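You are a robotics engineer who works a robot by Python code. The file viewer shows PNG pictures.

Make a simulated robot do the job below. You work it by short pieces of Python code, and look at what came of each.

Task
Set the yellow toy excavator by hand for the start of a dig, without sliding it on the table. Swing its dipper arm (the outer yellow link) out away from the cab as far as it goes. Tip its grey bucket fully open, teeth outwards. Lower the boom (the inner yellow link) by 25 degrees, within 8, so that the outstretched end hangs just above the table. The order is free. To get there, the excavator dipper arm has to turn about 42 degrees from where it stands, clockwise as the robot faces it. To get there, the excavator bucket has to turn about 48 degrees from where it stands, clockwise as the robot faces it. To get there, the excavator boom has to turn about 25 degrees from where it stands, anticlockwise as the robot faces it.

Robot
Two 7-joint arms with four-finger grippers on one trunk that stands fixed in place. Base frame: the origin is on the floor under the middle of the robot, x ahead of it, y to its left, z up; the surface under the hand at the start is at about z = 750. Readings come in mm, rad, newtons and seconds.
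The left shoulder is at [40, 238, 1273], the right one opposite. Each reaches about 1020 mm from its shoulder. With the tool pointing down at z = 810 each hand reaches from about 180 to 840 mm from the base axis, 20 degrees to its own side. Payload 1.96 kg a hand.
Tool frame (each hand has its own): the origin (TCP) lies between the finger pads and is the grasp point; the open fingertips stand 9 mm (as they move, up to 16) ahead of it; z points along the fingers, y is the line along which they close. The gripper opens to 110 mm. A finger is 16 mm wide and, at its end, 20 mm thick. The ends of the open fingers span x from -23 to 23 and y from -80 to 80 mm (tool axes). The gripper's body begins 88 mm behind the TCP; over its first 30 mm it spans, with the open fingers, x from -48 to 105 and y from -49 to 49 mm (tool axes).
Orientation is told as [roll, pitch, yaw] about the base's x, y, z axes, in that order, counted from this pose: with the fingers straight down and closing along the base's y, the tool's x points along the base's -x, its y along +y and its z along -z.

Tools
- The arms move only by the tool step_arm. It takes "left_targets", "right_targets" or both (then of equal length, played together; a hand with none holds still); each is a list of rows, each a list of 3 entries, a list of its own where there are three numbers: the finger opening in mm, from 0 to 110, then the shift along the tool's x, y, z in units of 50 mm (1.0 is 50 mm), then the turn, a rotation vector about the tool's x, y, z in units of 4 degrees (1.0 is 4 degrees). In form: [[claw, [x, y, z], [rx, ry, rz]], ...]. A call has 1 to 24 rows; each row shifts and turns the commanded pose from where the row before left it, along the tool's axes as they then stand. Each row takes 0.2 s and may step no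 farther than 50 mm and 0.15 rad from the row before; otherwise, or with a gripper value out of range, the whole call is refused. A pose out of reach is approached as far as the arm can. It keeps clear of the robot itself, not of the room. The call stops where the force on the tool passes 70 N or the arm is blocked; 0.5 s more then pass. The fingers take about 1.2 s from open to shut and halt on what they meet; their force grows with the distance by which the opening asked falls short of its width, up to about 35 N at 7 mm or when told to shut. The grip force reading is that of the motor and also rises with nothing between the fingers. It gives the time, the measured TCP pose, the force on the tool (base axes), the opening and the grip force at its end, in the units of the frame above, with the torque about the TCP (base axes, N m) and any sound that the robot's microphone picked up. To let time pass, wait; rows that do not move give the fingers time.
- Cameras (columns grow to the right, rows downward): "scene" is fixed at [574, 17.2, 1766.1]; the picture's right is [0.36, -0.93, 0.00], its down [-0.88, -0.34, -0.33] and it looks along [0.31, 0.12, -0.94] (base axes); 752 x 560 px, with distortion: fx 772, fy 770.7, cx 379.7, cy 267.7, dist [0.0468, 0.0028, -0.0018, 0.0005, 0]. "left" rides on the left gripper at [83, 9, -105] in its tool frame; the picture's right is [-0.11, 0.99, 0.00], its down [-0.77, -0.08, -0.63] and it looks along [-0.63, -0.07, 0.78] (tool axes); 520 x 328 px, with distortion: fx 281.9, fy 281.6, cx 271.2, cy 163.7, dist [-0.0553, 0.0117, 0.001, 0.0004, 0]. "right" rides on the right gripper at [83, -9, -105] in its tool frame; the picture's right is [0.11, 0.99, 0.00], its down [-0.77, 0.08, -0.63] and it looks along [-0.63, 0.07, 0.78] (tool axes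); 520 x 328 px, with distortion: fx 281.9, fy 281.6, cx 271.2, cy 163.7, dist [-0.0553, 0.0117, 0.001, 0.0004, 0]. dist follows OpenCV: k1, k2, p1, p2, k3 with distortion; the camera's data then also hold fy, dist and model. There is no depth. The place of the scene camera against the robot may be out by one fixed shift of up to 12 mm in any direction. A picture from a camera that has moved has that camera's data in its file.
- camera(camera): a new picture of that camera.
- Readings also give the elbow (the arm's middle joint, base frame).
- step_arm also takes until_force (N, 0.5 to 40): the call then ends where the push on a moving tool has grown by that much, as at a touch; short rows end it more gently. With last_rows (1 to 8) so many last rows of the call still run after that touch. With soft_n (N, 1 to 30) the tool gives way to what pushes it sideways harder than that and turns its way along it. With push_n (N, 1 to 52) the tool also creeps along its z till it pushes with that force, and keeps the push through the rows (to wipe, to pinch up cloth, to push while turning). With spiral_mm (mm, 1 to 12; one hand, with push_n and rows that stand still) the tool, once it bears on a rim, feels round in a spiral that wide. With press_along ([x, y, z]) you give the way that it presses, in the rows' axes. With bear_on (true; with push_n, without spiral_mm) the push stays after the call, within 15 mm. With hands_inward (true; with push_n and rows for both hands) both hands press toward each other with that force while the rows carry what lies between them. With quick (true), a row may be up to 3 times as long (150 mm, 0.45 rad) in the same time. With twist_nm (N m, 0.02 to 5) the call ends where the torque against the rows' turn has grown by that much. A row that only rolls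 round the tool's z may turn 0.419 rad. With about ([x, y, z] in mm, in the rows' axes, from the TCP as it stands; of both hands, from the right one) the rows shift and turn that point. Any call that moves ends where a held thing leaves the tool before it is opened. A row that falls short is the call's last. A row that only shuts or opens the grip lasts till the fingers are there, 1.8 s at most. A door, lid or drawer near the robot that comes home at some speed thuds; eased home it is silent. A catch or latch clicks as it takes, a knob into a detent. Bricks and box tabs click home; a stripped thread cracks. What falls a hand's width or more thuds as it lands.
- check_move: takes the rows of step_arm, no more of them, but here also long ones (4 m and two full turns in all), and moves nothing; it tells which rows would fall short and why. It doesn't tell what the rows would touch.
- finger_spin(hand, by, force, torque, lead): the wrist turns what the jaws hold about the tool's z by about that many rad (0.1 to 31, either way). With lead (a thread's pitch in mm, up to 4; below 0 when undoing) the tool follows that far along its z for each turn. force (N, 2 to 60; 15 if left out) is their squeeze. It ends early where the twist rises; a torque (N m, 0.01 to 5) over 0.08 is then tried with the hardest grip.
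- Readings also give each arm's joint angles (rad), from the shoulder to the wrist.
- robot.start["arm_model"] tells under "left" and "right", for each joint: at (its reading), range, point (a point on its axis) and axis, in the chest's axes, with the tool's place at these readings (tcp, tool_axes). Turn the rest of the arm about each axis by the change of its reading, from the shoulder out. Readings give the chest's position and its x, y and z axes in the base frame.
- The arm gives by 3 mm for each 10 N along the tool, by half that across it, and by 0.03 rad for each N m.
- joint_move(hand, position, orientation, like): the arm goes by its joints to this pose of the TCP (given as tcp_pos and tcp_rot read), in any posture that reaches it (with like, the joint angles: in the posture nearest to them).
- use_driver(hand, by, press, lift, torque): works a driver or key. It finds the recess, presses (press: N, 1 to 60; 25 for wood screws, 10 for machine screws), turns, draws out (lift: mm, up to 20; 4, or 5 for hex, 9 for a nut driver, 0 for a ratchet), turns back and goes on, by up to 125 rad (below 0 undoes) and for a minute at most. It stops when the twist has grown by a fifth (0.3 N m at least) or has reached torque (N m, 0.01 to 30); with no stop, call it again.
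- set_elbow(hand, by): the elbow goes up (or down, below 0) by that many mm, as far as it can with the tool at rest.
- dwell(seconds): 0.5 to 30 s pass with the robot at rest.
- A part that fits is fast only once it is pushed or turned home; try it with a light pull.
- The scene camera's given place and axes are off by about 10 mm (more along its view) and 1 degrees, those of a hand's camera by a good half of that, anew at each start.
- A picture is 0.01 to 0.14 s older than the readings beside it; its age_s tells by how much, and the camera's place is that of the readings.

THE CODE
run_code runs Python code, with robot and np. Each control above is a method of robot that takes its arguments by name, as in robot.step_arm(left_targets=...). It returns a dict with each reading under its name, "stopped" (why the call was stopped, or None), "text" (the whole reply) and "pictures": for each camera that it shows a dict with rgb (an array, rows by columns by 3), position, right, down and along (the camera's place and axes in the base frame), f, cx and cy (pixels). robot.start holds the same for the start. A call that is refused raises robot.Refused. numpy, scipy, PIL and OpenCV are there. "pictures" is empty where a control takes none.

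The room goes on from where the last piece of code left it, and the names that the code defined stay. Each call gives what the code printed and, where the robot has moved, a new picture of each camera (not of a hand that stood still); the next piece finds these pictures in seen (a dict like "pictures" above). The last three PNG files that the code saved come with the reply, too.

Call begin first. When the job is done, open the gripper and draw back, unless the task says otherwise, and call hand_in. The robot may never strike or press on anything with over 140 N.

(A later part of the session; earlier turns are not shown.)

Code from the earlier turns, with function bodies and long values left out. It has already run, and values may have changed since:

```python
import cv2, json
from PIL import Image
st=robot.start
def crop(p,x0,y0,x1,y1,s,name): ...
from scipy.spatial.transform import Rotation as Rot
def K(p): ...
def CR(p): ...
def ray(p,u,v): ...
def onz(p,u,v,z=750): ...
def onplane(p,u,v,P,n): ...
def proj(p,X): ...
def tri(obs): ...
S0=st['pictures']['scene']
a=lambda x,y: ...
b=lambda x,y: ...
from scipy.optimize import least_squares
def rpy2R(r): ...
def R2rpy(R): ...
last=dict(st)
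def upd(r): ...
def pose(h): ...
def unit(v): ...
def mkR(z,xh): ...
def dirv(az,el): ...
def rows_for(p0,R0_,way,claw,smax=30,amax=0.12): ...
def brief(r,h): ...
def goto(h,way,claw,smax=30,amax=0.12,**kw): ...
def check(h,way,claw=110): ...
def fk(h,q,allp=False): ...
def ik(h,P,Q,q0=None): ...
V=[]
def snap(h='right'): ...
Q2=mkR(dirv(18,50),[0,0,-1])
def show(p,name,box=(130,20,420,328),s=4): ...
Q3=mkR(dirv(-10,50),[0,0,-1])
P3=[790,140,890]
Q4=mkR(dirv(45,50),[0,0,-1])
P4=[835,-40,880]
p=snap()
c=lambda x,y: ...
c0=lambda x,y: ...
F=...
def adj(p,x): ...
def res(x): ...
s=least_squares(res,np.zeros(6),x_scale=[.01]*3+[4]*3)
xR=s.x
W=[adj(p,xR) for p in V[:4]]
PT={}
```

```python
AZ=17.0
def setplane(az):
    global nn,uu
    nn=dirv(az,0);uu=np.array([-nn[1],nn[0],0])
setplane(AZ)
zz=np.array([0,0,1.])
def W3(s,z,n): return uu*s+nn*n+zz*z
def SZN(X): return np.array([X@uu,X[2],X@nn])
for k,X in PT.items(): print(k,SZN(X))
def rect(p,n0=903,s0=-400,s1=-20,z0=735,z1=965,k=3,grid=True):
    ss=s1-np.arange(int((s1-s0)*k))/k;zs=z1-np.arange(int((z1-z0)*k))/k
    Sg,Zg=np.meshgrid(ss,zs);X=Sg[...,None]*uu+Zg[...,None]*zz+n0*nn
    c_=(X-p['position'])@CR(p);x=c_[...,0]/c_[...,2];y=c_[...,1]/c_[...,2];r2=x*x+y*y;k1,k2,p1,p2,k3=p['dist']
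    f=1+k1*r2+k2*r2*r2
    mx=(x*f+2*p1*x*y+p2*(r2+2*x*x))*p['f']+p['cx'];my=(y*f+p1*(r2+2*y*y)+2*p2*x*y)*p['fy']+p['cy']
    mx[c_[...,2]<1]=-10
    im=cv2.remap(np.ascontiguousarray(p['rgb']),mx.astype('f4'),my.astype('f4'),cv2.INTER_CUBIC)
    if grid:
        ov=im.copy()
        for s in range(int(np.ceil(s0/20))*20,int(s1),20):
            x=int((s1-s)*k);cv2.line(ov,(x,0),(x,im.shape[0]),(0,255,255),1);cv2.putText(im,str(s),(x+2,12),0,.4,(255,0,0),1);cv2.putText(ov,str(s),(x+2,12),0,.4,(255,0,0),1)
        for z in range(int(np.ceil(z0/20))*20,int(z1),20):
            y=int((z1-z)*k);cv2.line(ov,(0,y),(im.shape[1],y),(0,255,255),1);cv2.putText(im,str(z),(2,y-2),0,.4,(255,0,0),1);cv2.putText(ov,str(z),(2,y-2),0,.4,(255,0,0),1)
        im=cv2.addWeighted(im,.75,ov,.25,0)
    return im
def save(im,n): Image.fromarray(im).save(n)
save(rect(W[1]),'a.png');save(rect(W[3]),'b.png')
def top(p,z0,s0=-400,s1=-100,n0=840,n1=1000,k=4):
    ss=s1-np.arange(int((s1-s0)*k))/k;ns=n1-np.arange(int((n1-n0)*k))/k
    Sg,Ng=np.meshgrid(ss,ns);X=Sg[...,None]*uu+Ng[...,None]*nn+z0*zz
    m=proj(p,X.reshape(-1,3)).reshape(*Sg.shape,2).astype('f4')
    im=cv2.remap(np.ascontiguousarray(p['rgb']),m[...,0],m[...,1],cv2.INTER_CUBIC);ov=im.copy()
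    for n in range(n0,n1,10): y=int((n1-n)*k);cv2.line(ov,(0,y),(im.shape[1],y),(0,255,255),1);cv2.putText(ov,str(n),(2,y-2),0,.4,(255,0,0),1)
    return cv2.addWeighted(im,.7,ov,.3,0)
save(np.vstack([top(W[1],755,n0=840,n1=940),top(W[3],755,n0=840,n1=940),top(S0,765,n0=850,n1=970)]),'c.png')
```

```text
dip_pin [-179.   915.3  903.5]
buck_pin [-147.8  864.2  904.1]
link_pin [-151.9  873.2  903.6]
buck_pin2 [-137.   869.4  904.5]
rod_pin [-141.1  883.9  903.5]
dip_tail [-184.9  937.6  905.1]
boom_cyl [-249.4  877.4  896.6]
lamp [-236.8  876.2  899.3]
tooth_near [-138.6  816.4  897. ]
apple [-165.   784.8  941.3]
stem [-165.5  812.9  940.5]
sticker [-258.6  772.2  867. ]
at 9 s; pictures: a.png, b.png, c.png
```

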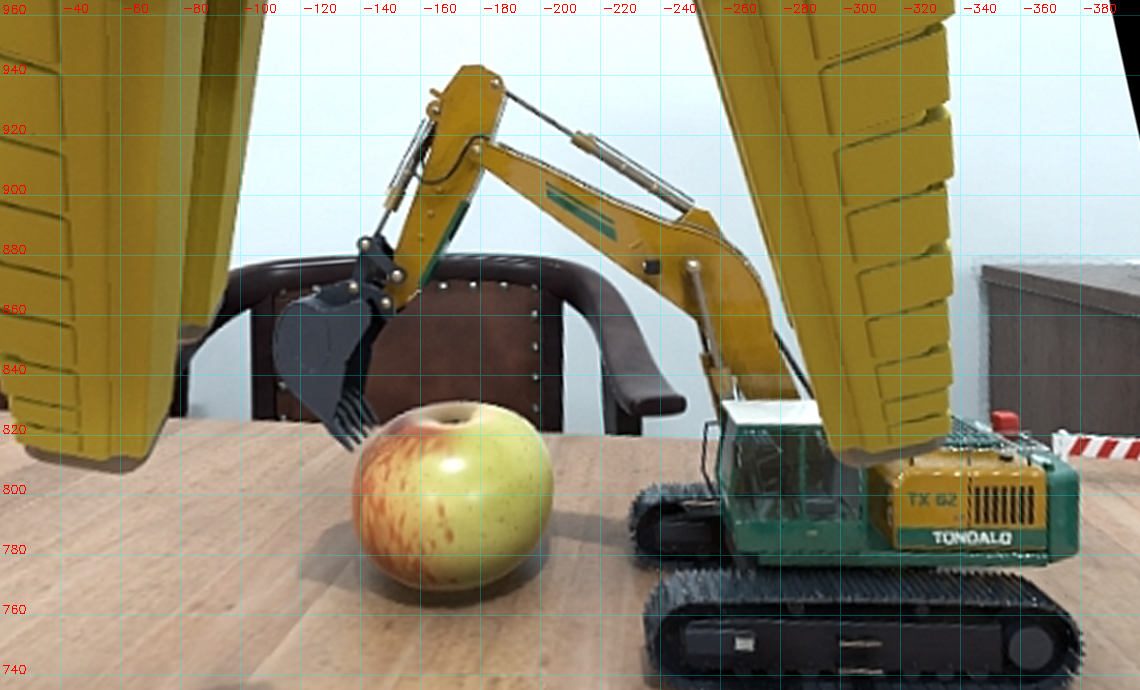

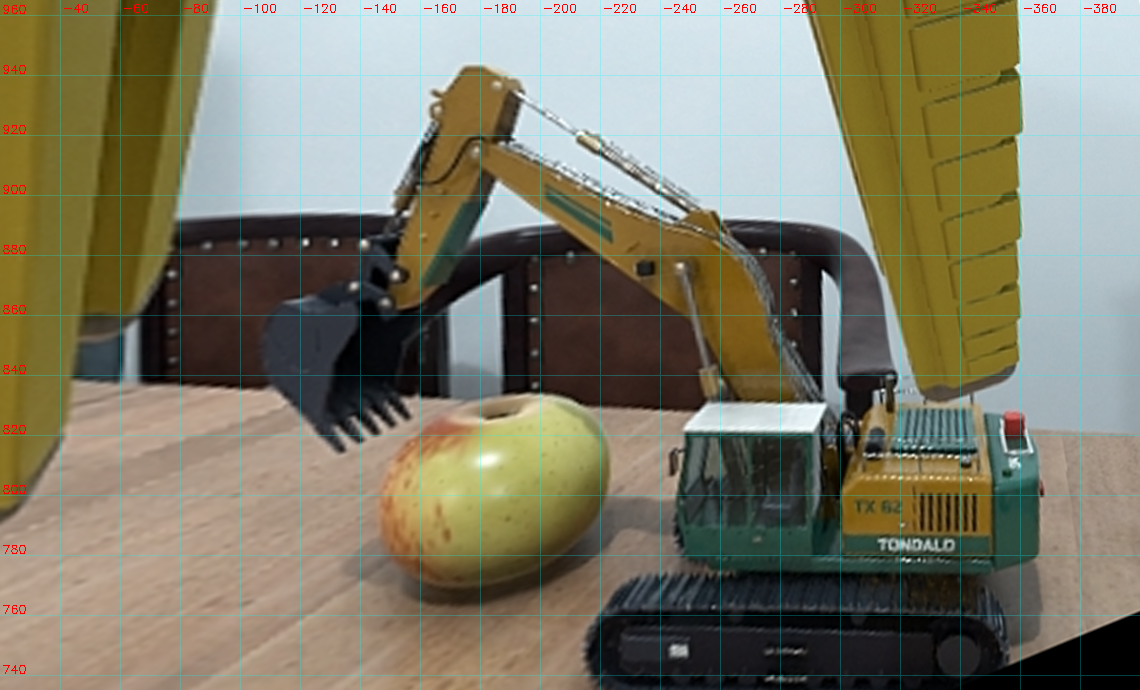

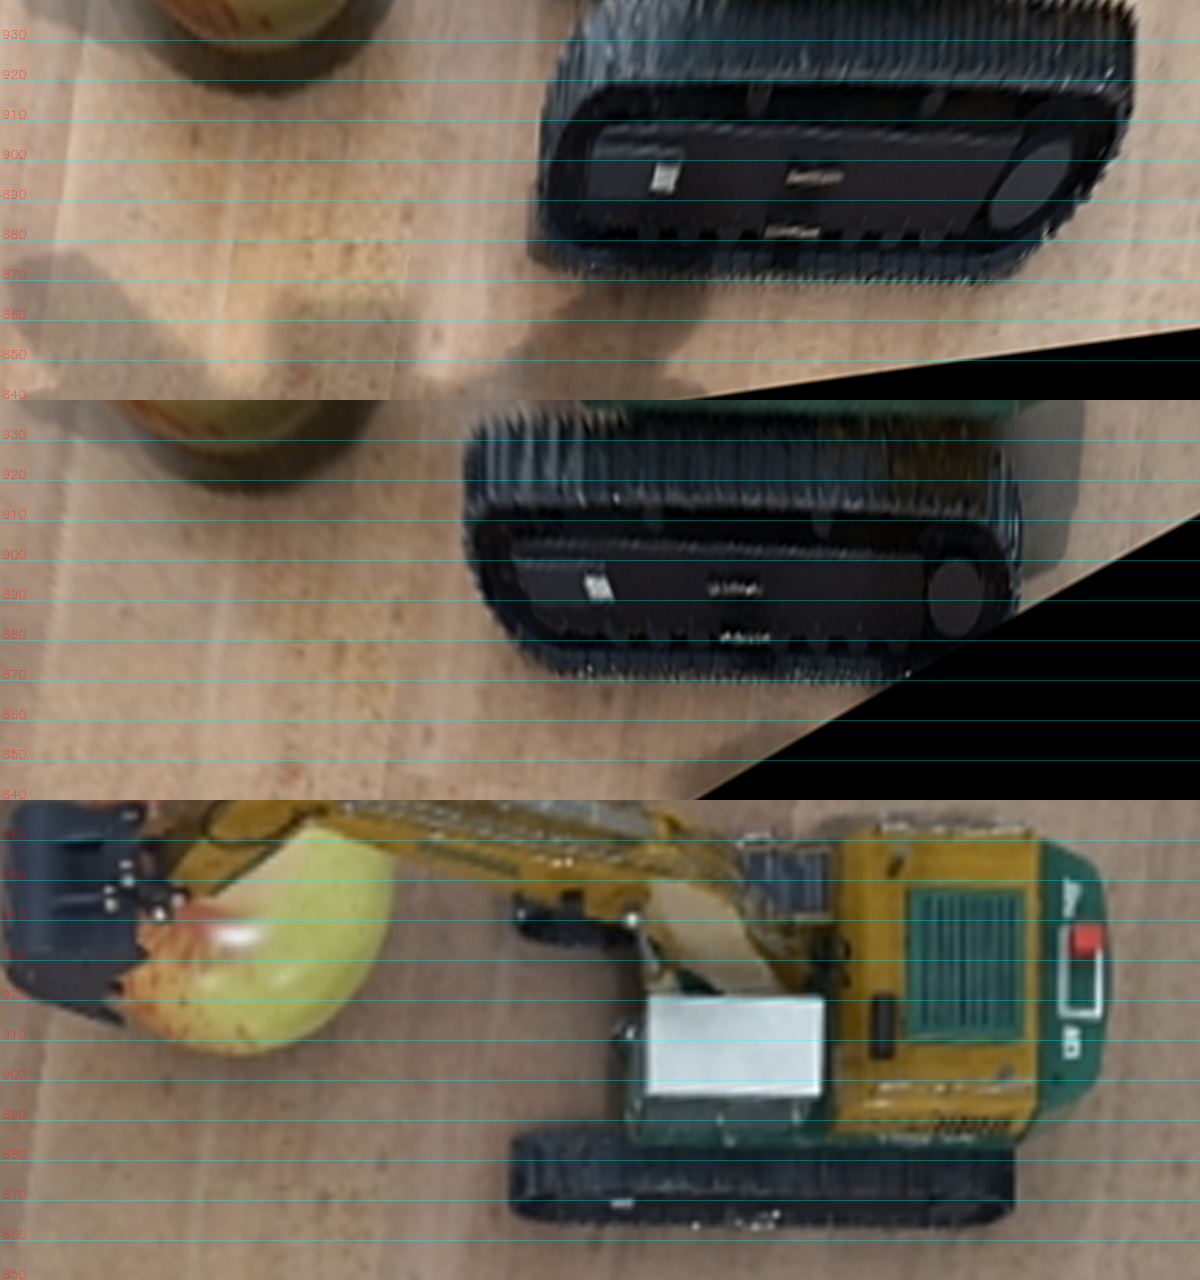

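```python
setplane(15.8)
for k,X in PT.items(): print(k,SZN(X))
def inpl(a): a=np.radians(a);return uu*np.cos(a)+zz*np.sin(a)
def toolR(xa,az=13,el=8): return mkR(dirv(az,el),inpl(xa))
D0=SZN(PT['dip_pin'])
def rot2(v,a): a=np.radians(a);return np.array([v[0]*np.cos(a)-v[1]*np.sin(a),v[0]*np.sin(a)+v[1]*np.cos(a)])
rng=np.random.default_rng(0)
rg=np.array(st['arm_model']['left']['range'])
for flip in (0,180):
  for (az,el) in ((13,8),):
    P=W3(D0[0]+41,D0[1]-37,D0[2]+5);Q=toolR(-63+flip,az,el)
    sols=[]
    for t in range(25):
        q0=rng.uniform(rg[:,0],rg[:,1]);q0[:4]=[1.2,.4,-1.4,.6]+rng.normal(size=4)*[.3,.3,.8,.1]
        q,e=ik('left',P,Q,q0)
        if e<1: sols.append(q)
    print('flip',flip)
    for q in sorted(sols,key=lambda q:(np.sign(q[5]),q[2])): print(np.round(q,2).tolist(),fk('left',q,True)[2][3])
print(last['right_joint angles'])
```

```text
dip_pin [-160.   915.3  907.1]
buck_pin [-128.8  864.2  907. ]
link_pin [-132.9  873.2  906.6]
buck_pin2 [-118.   869.4  907.1]
rod_pin [-122.2  883.9  906.3]
dip_tail [-165.9  937.6  908.8]
boom_cyl [-230.6  877.4  901.6]
lamp [-217.9  876.2  904. ]
tooth_near [-119.8  816.4  899.7]
apple [-145.2  784.8  944.5]
stem [-145.8  812.9  943.7]
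sticker [-240.4  772.2  872.2]
flip 0
[1.32, -0.04, -2.57, 0.71, 0.51, -1.11, 2.3] [ 461.4  202.5 1139.2]
[1.3, -0.01, -2.44, 0.71, 0.42, -1.12, 2.24] [ 459.6  213.7 1131. ]
[1.21, 0.06, -2.08, 0.71, 0.18, -1.12, 2.06] [ 449.8  237.9 1103.3]
[1.2, 0.07, -2.02, 0.71, 0.14, -1.12, 2.03] [ 447.7  240.7 1098.2]
[1.15, 0.09, -1.85, 0.71, 0.02, -1.1, 1.94] [ 440.6  247.3 1082.7]
[1.11, 0.1, -1.73, 0.71, -0.06, -1.08, 1.88] [ 435.2  250.  1072. ]
[1.1, 0.1, -1.71, 0.71, -0.08, -1.08, 1.87] [ 434.   250.3 1069.7]
[1.05, 0.1, -1.53, 0.71, -0.21, -1.04, 1.77] [ 424.8  251.2 1052.9]
[0.95, 0.08, -1.2, 0.71, -0.45, -0.96, 1.61] [ 407.3  244.2 1024.5]
[0.89, 0.05, -0.99, 0.71, -0.61, -0.89, 1.5] [ 395.9  234.1 1008.5]
[0.85, 0.02, -0.84, 0.71, -0.73, -0.83, 1.43] [387.9 224.2 998.4]
[0.77, -0.1, -0.38, 0.71, -1.12, -0.63, 1.24] [367.3 183.6 978.9]
[0.74, -0.2, -0.04, 0.71, -1.46, -0.47, 1.15] [357.9 147.8 977.5]
[0.78, -0.35, 0.44, 0.71, -2.16, -0.26, 1.29] [355.9 100.1 994.1]
[0.78, -0.36, 0.47, 0.71, -2.21, -0.25, 1.32] [356.1  97.8 995.6]
[1.27, 0.02, -2.31, 0.71, 2.86, 1.13, -1.58] [ 456.7  223.8 1121.7]
[1.18, 0.08, -1.97, 0.71, 2.64, 1.11, -1.74] [ 445.6  243.1 1093.6]
[1.17, 0.09, -1.92, 0.71, 2.61, 1.11, -1.77] [ 443.5  245.1 1088.9]
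[1.06, 0.1, -1.56, 0.71, 2.39, 1.05, -1.91] [ 426.8  251.3 1056.5]
[0.91, 0.07, -1.07, 0.71, 2.11, 0.91, -2.08] [ 400.4  238.6 1014.6]
flip 180
[1.33, -0.04, -2.57, 0.71, 0.51, -1.11, -0.84] [ 461.5  202.5 1139.3]
[1.33, -0.04, -2.57, 0.71, 0.51, -1.11, -0.84] [ 461.5  202.5 1139.3]
[1.31, -0.02, -2.48, 0.71, 0.45, -1.12, -0.88] [ 460.4  209.9 1134.2]
[1.2, 0.07, -2.03, 0.71, 0.15, -1.12, -1.11] [ 448.1  240.3 1099.3]
[1.16, 0.09, -1.89, 0.71, 0.05, -1.11, -1.18] [ 442.5  246.  1086.7]
[1.12, 0.1, -1.76, 0.71, -0.04, -1.09, -1.24] [ 436.6  249.5 1074.8]
[1.1, 0.1, -1.69, 0.71, -0.09, -1.08, -1.28] [ 433.3  250.6 1068.5]
[1.07, 0.1, -1.6, 0.71, -0.16, -1.06, -1.33] [ 428.6  251.4 1059.7]
[1.04, 0.1, -1.5, 0.71, -0.23, -1.04, -1.38] [ 423.3  251.1 1050.3]
[1.01, 0.1, -1.4, 0.71, -0.3, -1.01, -1.43] [ 418.1  249.9 1041.6]
[0.79, -0.06, -0.52, 0.71, -1.0, -0.69, -1.85] [372.7 197.2 982.7]
[0.81, -0.4, 0.64, 0.71, -2.65, -0.2, -1.56] [ 358.7   83.7 1006.2]
[1.26, 0.03, -2.26, 0.71, 2.83, 1.13, 1.54] [ 455.6  227.  1118.4]
[1.24, 0.05, -2.19, 0.71, 2.79, 1.13, 1.5] [ 453.6  231.5 1112.9]
[1.01, 0.1, -1.39, 0.71, 2.29, 1.01, 1.17] [ 417.7  249.7 1040.8]
[0.97, 0.09, -1.28, 0.71, 2.23, 0.98, 1.13] [ 411.6  247.  1031.1]
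[0.92, 0.07, -1.1, 0.71, 2.12, 0.92, 1.07] [ 401.6  239.8 1016.3]
[0.91, 0.07, -1.08, 0.71, 2.11, 0.92, 1.06] [ 400.5  238.8 1014.7]
[0.78, -0.07, -0.45, 0.71, 1.75, 0.66, 0.92] [370.  190.9 980.6]
[0.77, -0.34, 0.4, 0.71, 0.92, 0.27, 1.12] [355.5 103.3 992.2]
[0.81, -0.4, 0.64, 0.71, 0.39, 0.2, 1.48] [ 358.7   83.7 1006.2]
[1.443, 0.248, -1.991, 1.049, -1.749, 0.49, -3.016]
at 9 s; pictures: none, as the robot has not moved
```

```python
r=goto('right',[([740,-90,950],mkR(dirv(30,50),[0,0,-1])),([660,-190,1030],mkR(dirv(25,50),[0,0,-1]))],110)
print(last['right_joint angles'])
Qo=mkR(dirv(50,52),[0,0,-1]);Po=np.array([815,-105,895.])
sols=[]
for t in range(25):
    q0=rng.uniform(rg[:,0],rg[:,1]);q0[:4]=[1.2,.4,-1.4,1]+rng.normal(size=4)*[.3,.3,.6,.1]
    q,e=ik('right',Po,Qo,q0)
    if e<1: sols.append(q)
for q in sorted(sols,key=lambda q:(np.sign(q[5]),q[2])): print(np.round(q,2).tolist(),fk('right',q,True)[2][3])
```

```text
t 11.5 stop None pos [ 660.8 -189.1 1029.2] rpy [-0.008, -0.694, 0.436] F [0.4, -0.7, 0.4] M [-0.03, -0.03, -0.01] w 110.2 gf 0.2
[1.787, 0.782, -2.068, 1.983, -2.468, 0.888, -2.255]
[1.61, 0.29, -2.37, 1.06, 2.73, -0.39, -0.68] [ 470.9 -344.  1267.5]
[1.61, 0.3, -2.36, 1.06, 2.71, -0.39, -0.66] [ 470.6 -345.1 1266.3]
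[1.22, 0.42, -1.41, 1.06, 1.73, -0.92, -0.09] [ 433.6 -387.7 1133.3]
[1.2, 0.41, -1.38, 1.06, 1.71, -0.94, -0.09] [ 432.2 -386.9 1128.8]
[1.2, 0.41, -1.36, 1.06, 1.7, -0.95, -0.09] [ 431.6 -386.5 1126.7]
[1.18, 0.41, -1.32, 1.06, 1.68, -0.97, -0.08] [ 429.9 -385.2 1120.9]
[1.09, 0.38, -1.11, 1.06, 1.58, -1.1, -0.07] [ 420.7 -374.4 1090.7]
[0.89, 0.2, -0.52, 1.06, 1.29, -1.46, -0.13] [ 398.3 -310.6 1022. ]
[1.66, 0.24, -2.54, 1.06, -0.18, 0.36, 1.99] [ 475.4 -323.1 1285.6]
[1.63, 0.27, -2.44, 1.06, -0.43, 0.37, 2.16] [ 473.  -335.3 1275.8]
[1.34, 0.42, -1.69, 1.06, -1.63, 0.75, 2.61] [ 445.5 -388.7 1174.4]
[1.33, 0.42, -1.67, 1.06, -1.66, 0.76, 2.61] [ 444.5 -389.1 1170.9]
[1.18, 0.41, -1.32, 1.06, -1.98, 0.97, 2.54] [ 429.6 -385.2 1120.2]
[1.17, 0.41, -1.3, 1.06, -1.99, 0.98, 2.54] [ 429.1 -384.8 1118.6]
[0.96, 0.29, -0.76, 1.06, -2.46, 1.31, 2.31] [ 406.8 -343.5 1047.1]
[0.93, 0.26, -0.66, 1.06, -2.55, 1.38, 2.26] [ 403.1 -331.2 1036. ]
[0.84, -0.15, 0.22, 1.06, 2.86, 1.78, 1.65] [ 388.3 -181.1 1004.7]
[0.84, -0.15, 0.22, 1.06, 2.86, 1.78, 1.65] [ 388.3 -181.1 1004.7]
[1.0, -0.4, 0.88, 1.06, 2.32, 1.79, 1.27] [ 402.7  -88.8 1066.3]
at 11 s; pictures: scene, right
```

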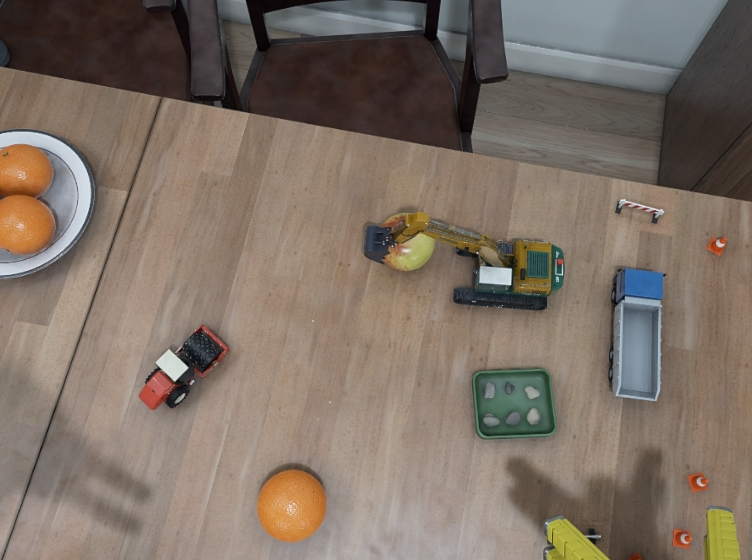

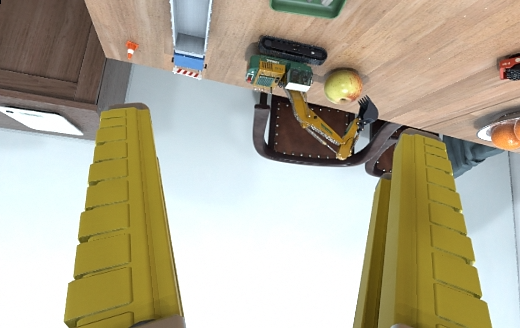

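```python
def jmove(h,P,Q,like):
    q,e=ik(h,np.array(P,float),Q,like);print('ik',np.round(q,2).tolist(),round(e,2))
    r=upd(robot.joint_move(hand=h,position=[float(x) for x in P],orientation=[float(x) for x in R2rpy(Q)],like=[float(x) for x in q]));brief(r,h);print(r[h+'_joint angles']);return r
r=jmove('right',[720,-200,1040],Qo,[1.4,0.6,-1.4,1.5,1.7,-0.95,-0.09])
r=goto('right',[(Po,Qo)],110);print(r['right_joint angles'])
QL=toolR(-63)
r=jmove('left',[740,200,1060],QL,[1.3,0.6,-1.7,1.5,-0.08,-1.5,1.87])
```

```text
ik [1.42, 0.8, -1.48, 1.61, 1.8, -1.05, 0.2] 0.0
t 18.4 stop None pos [ 720.2 -201.  1039.8] rpy [-0.003, -0.663, 0.878] F [-0.6, -0.2, -1.2] M [0.02, -0.02, 0.0] w 110.2 gf 0.1
[1.412, 0.801, -1.463, 1.614, 1.791, -1.061, 0.202]
t 20.2 stop None pos [ 814.3 -105.1  895.1] rpy [0.002, -0.661, 0.87] F [-0.3, -0.3, -0.3] M [0.05, 0.01, 0.0] w 110.2 gf 0.0
[1.223, 0.419, -1.421, 1.065, 1.73, -0.915, -0.079]
ik [1.22, 0.62, -1.58, 1.89, 0.36, -1.82, 1.77] 0.0
t 26.5 stop None pos [ 740.7  200.2 1060.3] rpy [1.274, -1.077, -1.083] F [-0.1, -0.2, 0.3] M [-0.02, 0.0, -0.01] w 110.1 gf 0.0
[1.14, 0.614, -1.473, 1.888, 0.314, -1.791, 1.679]
at 27 s; pictures: scene, right, left
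```

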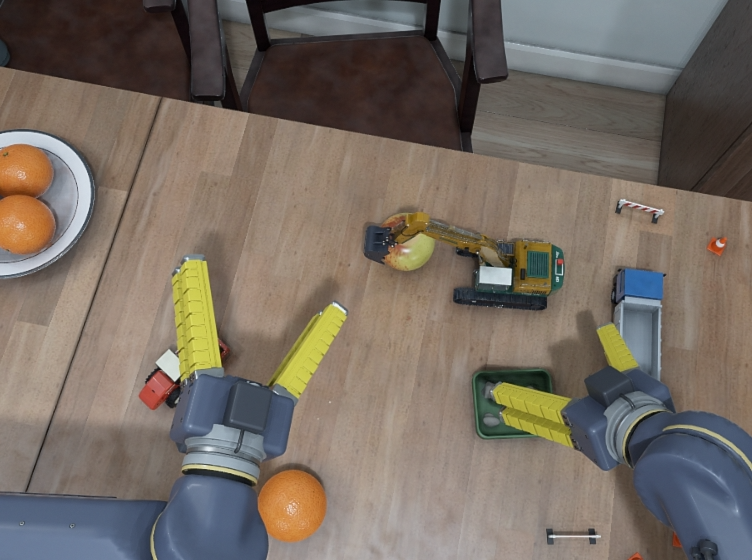

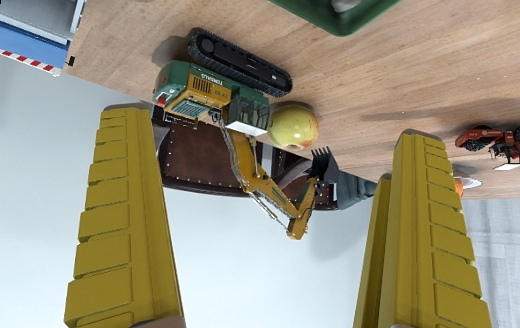

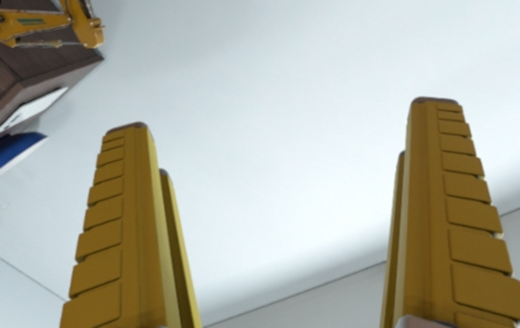

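```python
Ppre=W3(D0[0]+41,D0[1]-37,D0[2]+5)-QL[:,2]*75
way=[([800,130,960],QL),(Ppre,QL)]
check('left',way)
r=goto('left',way,55);print(r['left_joint angles'],r['left_elbow'])
pr=adj(snap('right'),xR);pl=snap('left');ps=snap('scene')
show(pr,'a.png',box=(150,20,420,300));crop(pl,60,0,460,300,3,'b.png');crop(ps,300,180,600,420,4,'c.png')
```

```text
every row is in reach
t 28.6 stop None pos [837.3 116.3 888.3] rpy [1.282, -1.077, -1.086] F [0.1, 0.5, -0.1] M [0.02, 0.01, -0.02] w 56.0 gf 2.9
[1.063, 0.239, -1.656, 1.138, 0.021, -1.422, 1.857] [419.4, 311.0, 1056.1]
at 29 s; pictures: scene, left, a.png, b.png, c.png
```

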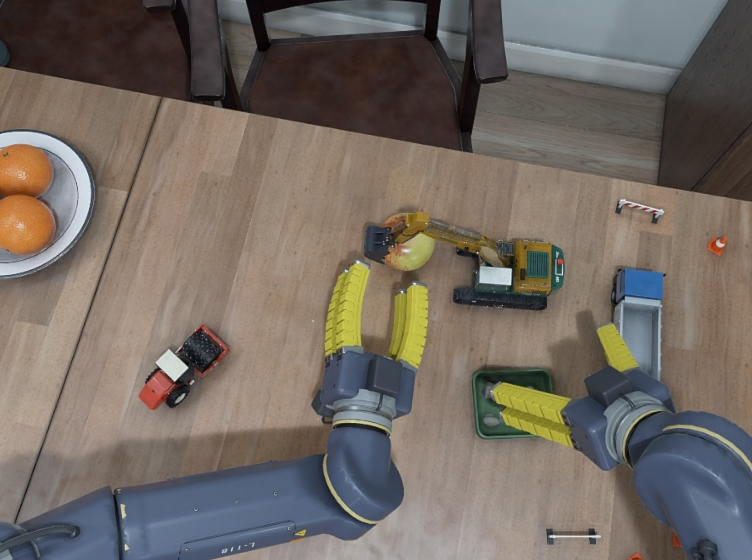

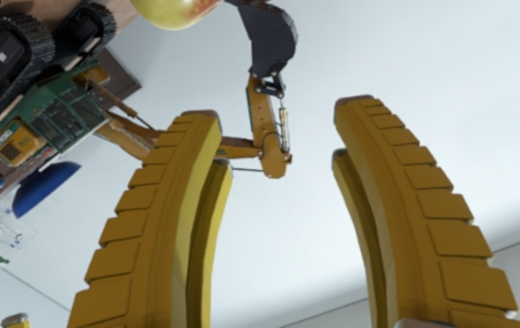

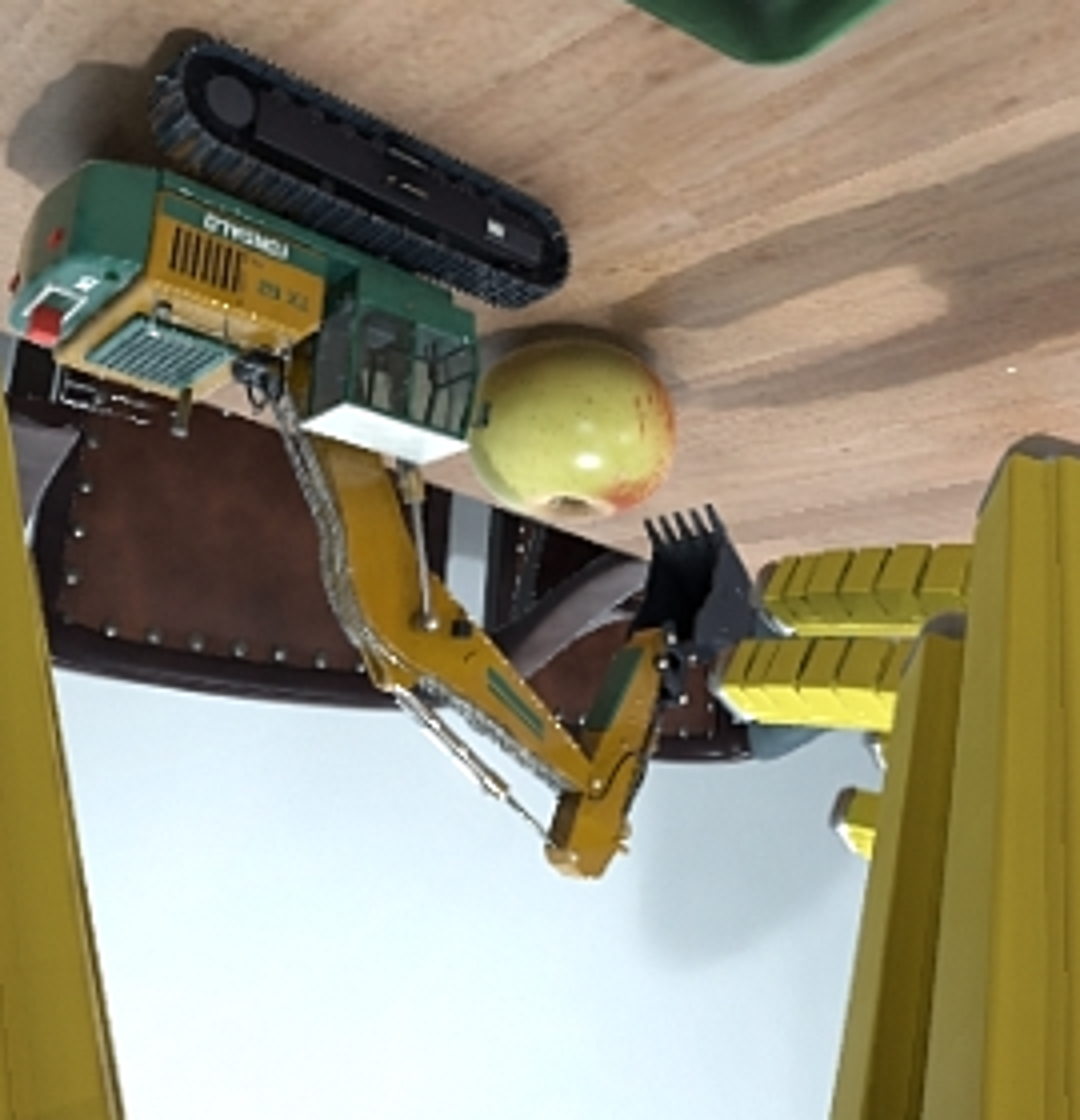

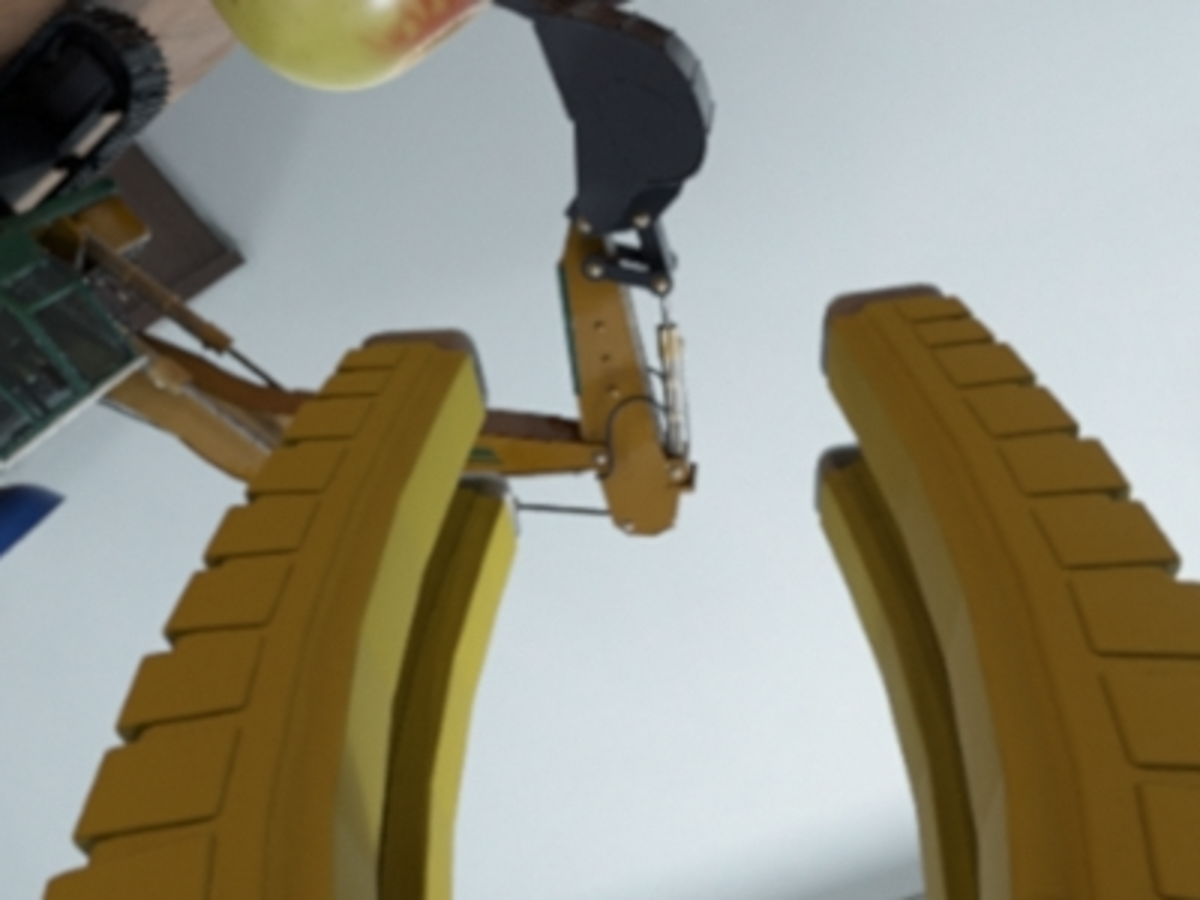

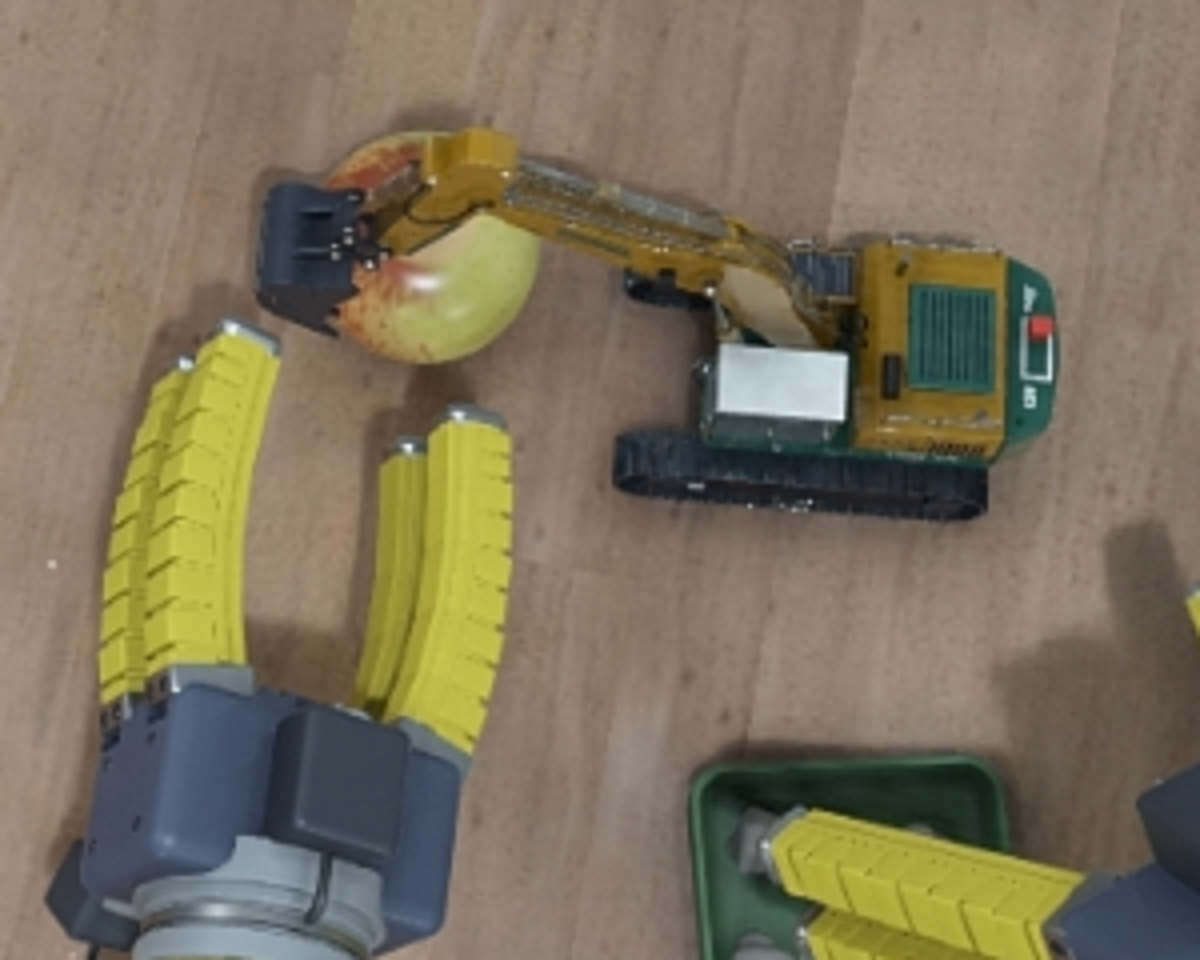

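```python
lc=lambda x,y:(60+x/3-.5,y/3-.5)
FL={'dip_pin':lc(601,458),'buck_pin':lc(585,226),'link_pin':lc(595,268),'buck_pin2':lc(642,220),'rod_pin':lc(662,285),'dip_tail':lc(629,527)}
for k,o in FL.items(): print(k,proj(pl,PT[k])[0]-o, SZN(onplane(pl,*o,PT[k],nn))-SZN(PT[k]))
rc=lambda x,y:(150+x/4-.5,20+y/4-.5)
FR={'dip_pin':rc(595,785),'link_pin':rc(663,662),'boom_cyl':rc(430,624),'lamp':rc(462,628),'tooth_near':rc(709,505),'sticker':rc(496,228)}
for k,o in FR.items(): print(k,proj(pr,PT[k])[0]-o)
sc=lambda x,y:(300+x/4-.5,180+y/4-.5)
FS={'link_pin':sc(370,264),'boom_cyl':sc(710,292),'lamp':sc(668,275),'tooth_near':sc(336,335),'sticker':sc(696,486),'rod_pin':sc(336,256)}
for k,o in FS.items(): print('scene',k,proj(ps,PT[k])[0]-o)
P,Q=pose('left')
im=np.array(Image.open('a.png'));im2=np.array(Image.open('c.png'));im3=np.array(Image.open('b.png'))
for sx in(-15,15):
  for sy in(-1,1):
    pts=[P+Q@np.array([sx+dx,sy*(28+dy),15]) for dx,dy in((-8,0),(8,0),(8,18),(-8,18))]
    cv2.polylines(im,[((proj(pr,pts)+.5-[150,20])*4).astype('i4')],True,(255,0,0),1)
    cv2.polylines(im2,[((proj(ps,pts)+.5-[300,180])*4).astype('i4')],True,(255,0,0),1)
    cv2.polylines(im3,[((proj(pl,pts)+.5-[60,0])*3).astype('i4')],True,(255,0,0),1)
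save(im[450:950,550:1080],'a.png');save(im2[100:600,100:700],'c.png');save(im3[150:650,300:1000],'b.png')
```

```text
dip_pin [-7.7  7.7] [ 9.2 -2.8  0. ]
buck_pin [-8.6  8.8] [ 8.3 -1.8  0. ]
link_pin [-9.1  9.3] [ 9.  -2.1 -0. ]
buck_pin2 [-9.7  8.9] [ 8.6 -1.6 -0. ]
rod_pin [-9.6  9. ] [ 9. -2.  0.]
dip_tail [-6.8  6.4] [ 8.5 -2.8  0. ]
dip_pin [1.1 0.4]
link_pin [0.6 0.6]
boom_cyl [1.4 0.8]
lamp [1.2 0.8]
tooth_near [0.8 0. ]
sticker [1.5 0.3]
scene link_pin [ 8.8 -2.2]
scene boom_cyl [2.8 0.3]
scene lamp [3.  2.1]
scene tooth_near [ 5.8 -0.2]
scene sticker [2.9 0.3]
scene rod_pin [ 8.9 -3.9]
at 29 s; pictures: a.png, c.png, b.png
```

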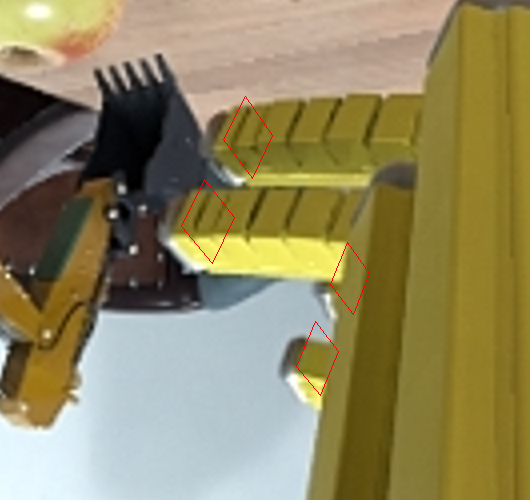

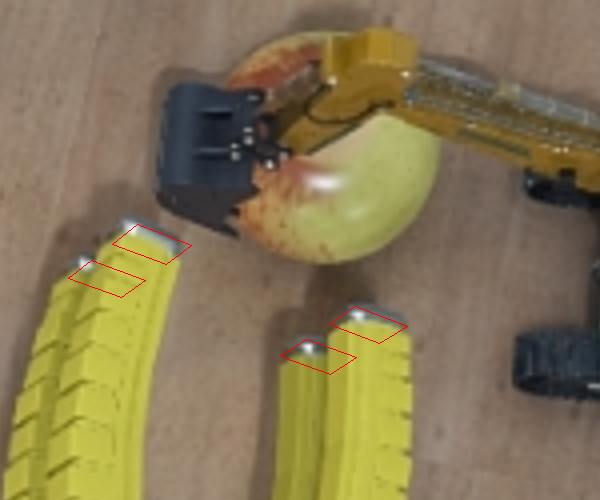

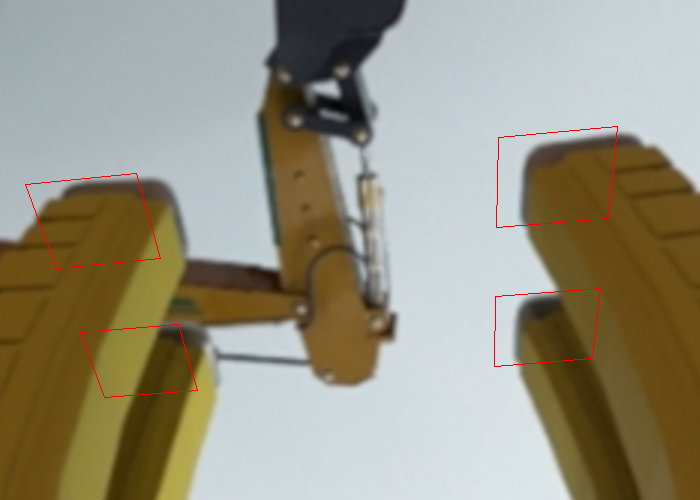

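```python
DP=np.array([-157.,913.]);NT=908.
def dpose(th,r_=60,d_=18.6,n_=NT,az=13,el=8,piv=None,base=-63):
    piv=DP if piv is None else piv
    v=rot2([r_,d_],base+th)+piv
    return W3(v[0],v[1],n_),toolR(base+th,az,el)
P,Q=dpose(0)
r=goto('left',[(P-Q[:,2]*45,Q)],55,smax=12)
r=goto('left',[(P-Q[:,2]*14,Q)],55,smax=5,until_force=3)
def look(box=(150,20,420,300)):
    global pr,pl,ps
    pr=adj(snap('right'),xR);pl=snap('left');ps=snap('scene')
    show(pr,'a.png',box=box);crop(pl,60,0,460,300,3,'b.png');crop(ps,280,160,600,380,4,'c.png')
pr0=pr;ps0=ps
look()
```

```text
t 29.4 stop None pos [860.6 128.  876.1] rpy [1.26, -1.085, -1.07] F [0.2, 0.1, 0.6] M [-0.03, -0.01, -0.02] w 56.0 gf 3.2
t 31.3 stop None pos [890.6 135.3 868.5] rpy [1.261, -1.077, -1.067] F [0.8, 0.7, -0.2] M [0.0, -0.01, -0.01] w 56.0 gf 2.9
at 31 s; pictures: scene, left, a.png, b.png, c.png
```

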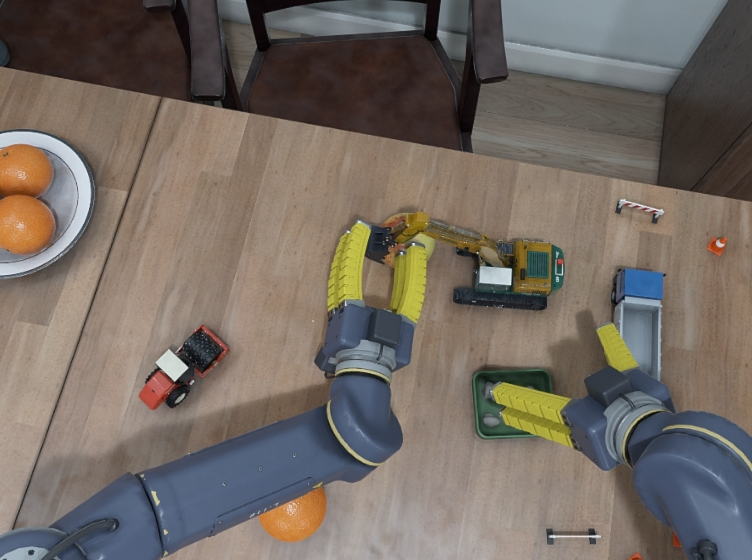

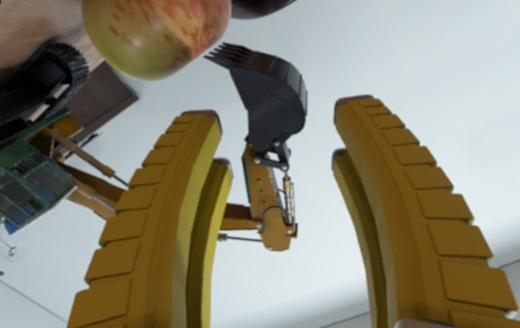

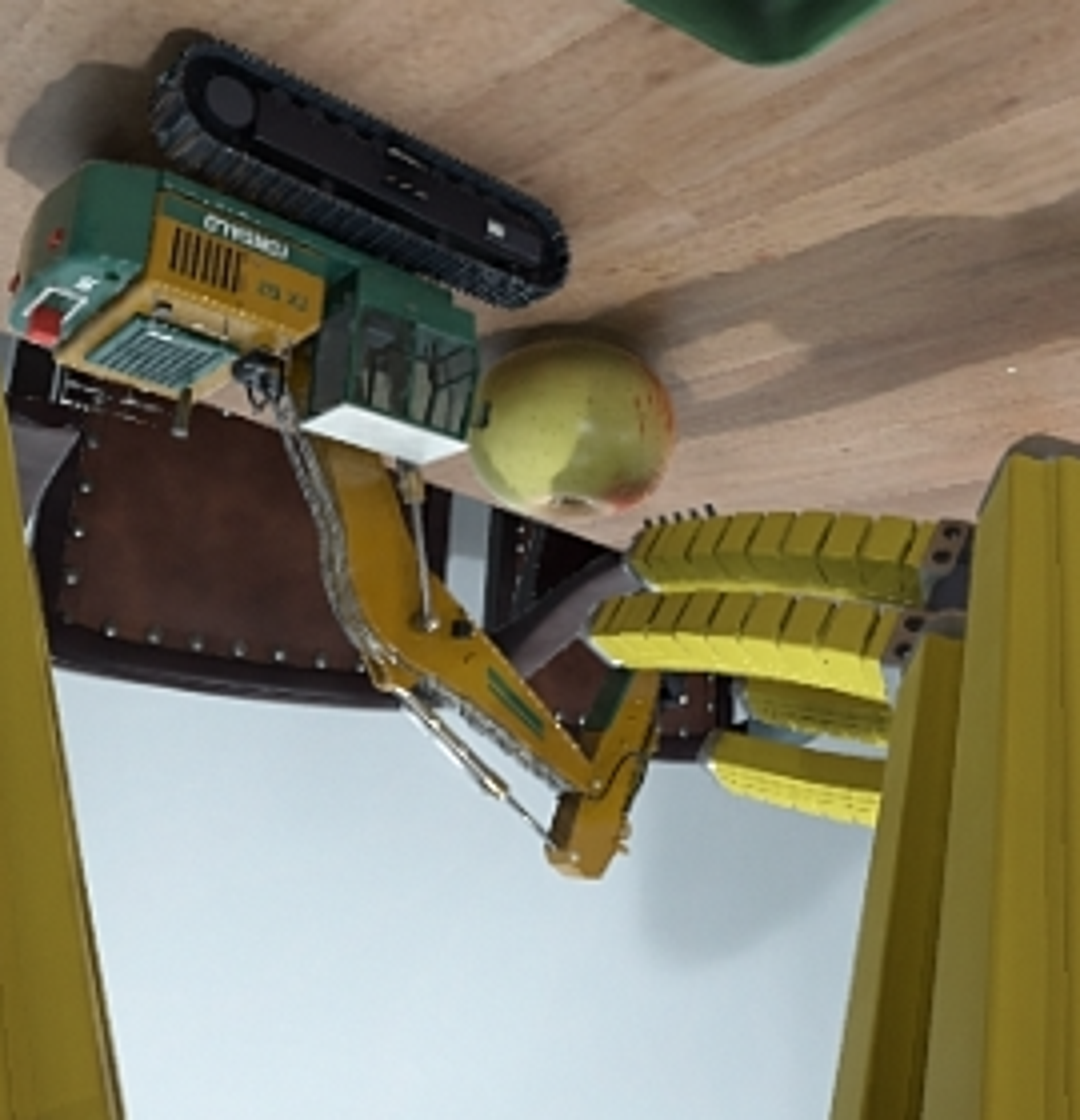

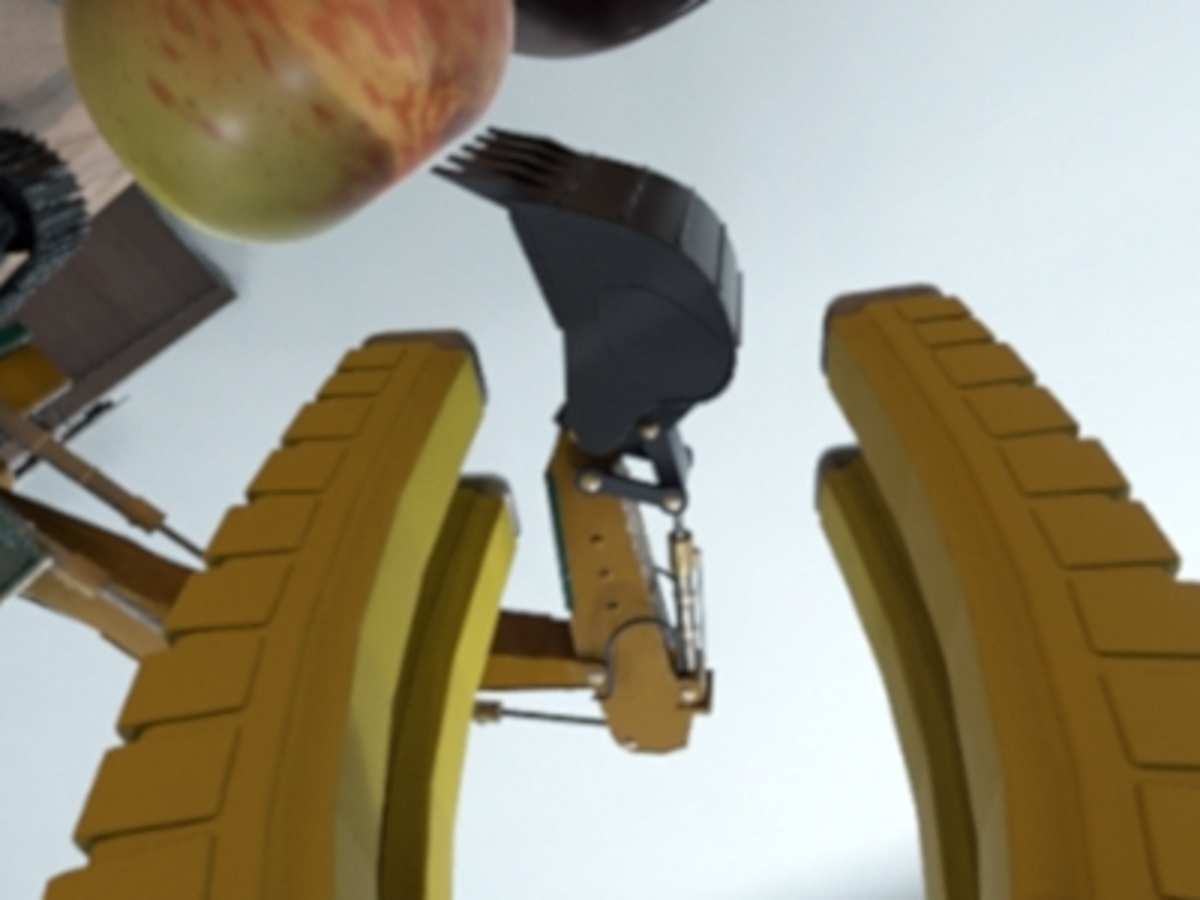

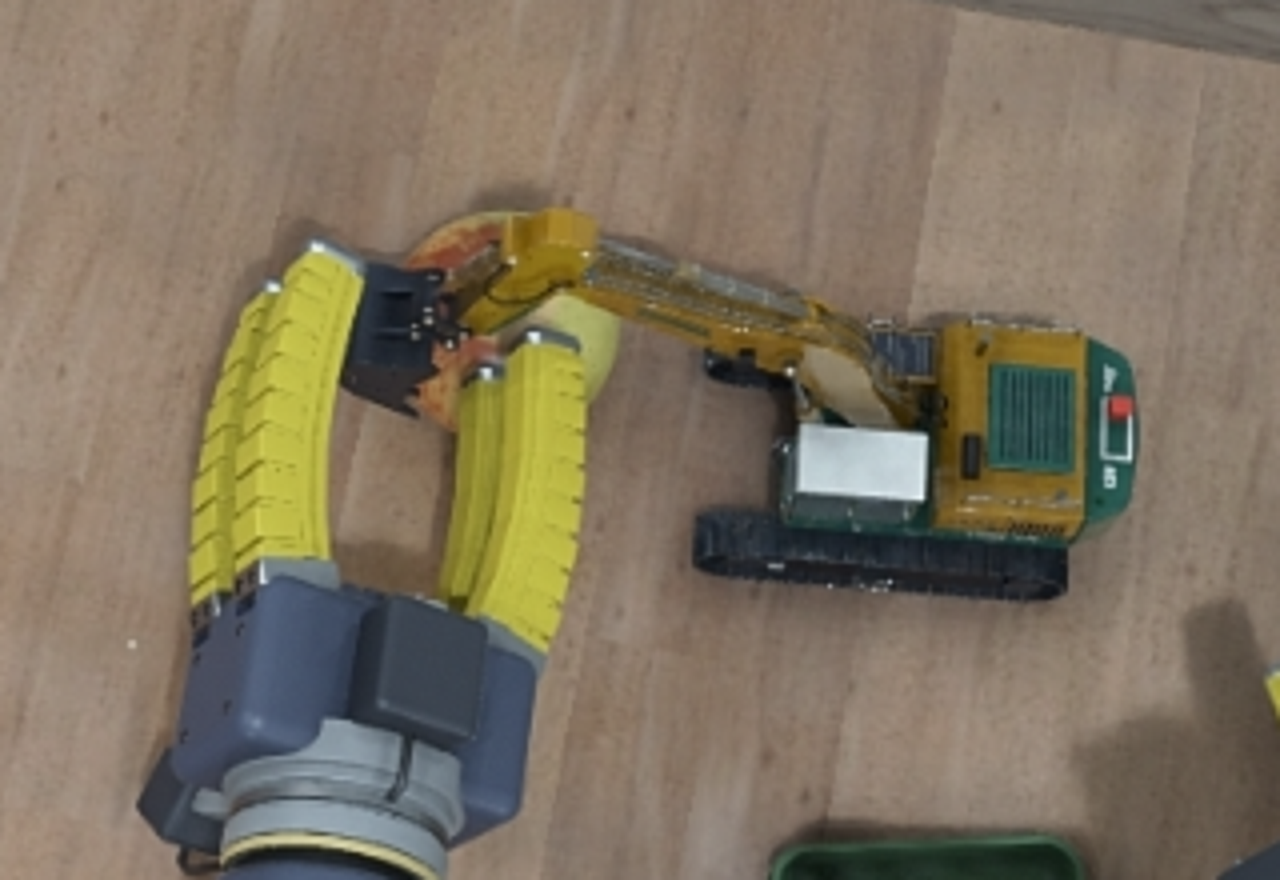

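```python
def shift(A,B,box):
    x0,y0,x1,y1=box
    g=lambda p:cv2.GaussianBlur(cv2.cvtColor(np.ascontiguousarray(p['rgb']),cv2.COLOR_RGB2GRAY).astype('f4'),(0,0),.7)
    M=np.array([[1,0,x0],[0,1,y0]],'f4')
    try:
        cc,M=cv2.findTransformECC(g(A)[y0:y1,x0:x1].copy(),g(B),M,cv2.MOTION_TRANSLATION,(3,100,1e-5),None,1)
    except Exception as e: return 'fail'
    return (round(float(M[0,2]-x0),2),round(float(M[1,2]-y0),2),round(cc,2))
def basecheck():
    print('scene px: track front',shift(S0,ps,(449,284,480,310)),'track rear',shift(S0,ps,(520,292,552,314)),'house',shift(S0,ps,(520,236,570,288)),'cab',shift(S0,ps,(476,263,516,290)),'| right px: track',shift(pr0,pr,(185,25,295,85)))
P,Q=dpose(0,n_=905)
r=goto('left',[(P,Q)],55,smax=4,until_force=3)
print(robot.dwell(seconds=2)['left_ft_force'])
r=goto('left',[dpose(t,n_=905) for t in np.arange(1.5,15.1,1.5)],55,until_force=4)
d=upd(robot.dwell(seconds=2));print(d['left_ft_force'],d['left_moment'])
look();basecheck()
```

```text
t 32.4 stop None pos [902.9 136.6 868.9] rpy [1.28, -1.077, -1.085] F [0.9, -0.7, 0.0] M [-0.01, 0.0, -0.01] w 56.0 gf 3.4
[0.6, 0.1, -0.2]
t 36.8 stop None pos [897.9 149.  881.4] rpy [1.365, -0.826, -1.19] F [-0.6, -1.6, -1.8] M [0.01, 0.03, -0.02] w 56.4 gf 3.9
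[0.5, -0.8, -0.7] [0.0, 0.01, -0.04]
scene px: track front (-2.23, -0.21, 0.98) track rear (-2.49, -0.27, 0.99) house (-2.4, -0.2, 0.98) cab (-2.49, -0.21, 1.0) | right px: track (2.61, 1.39, 0.99)
at 39 s; pictures: scene, left, a.png, b.png, c.png
```

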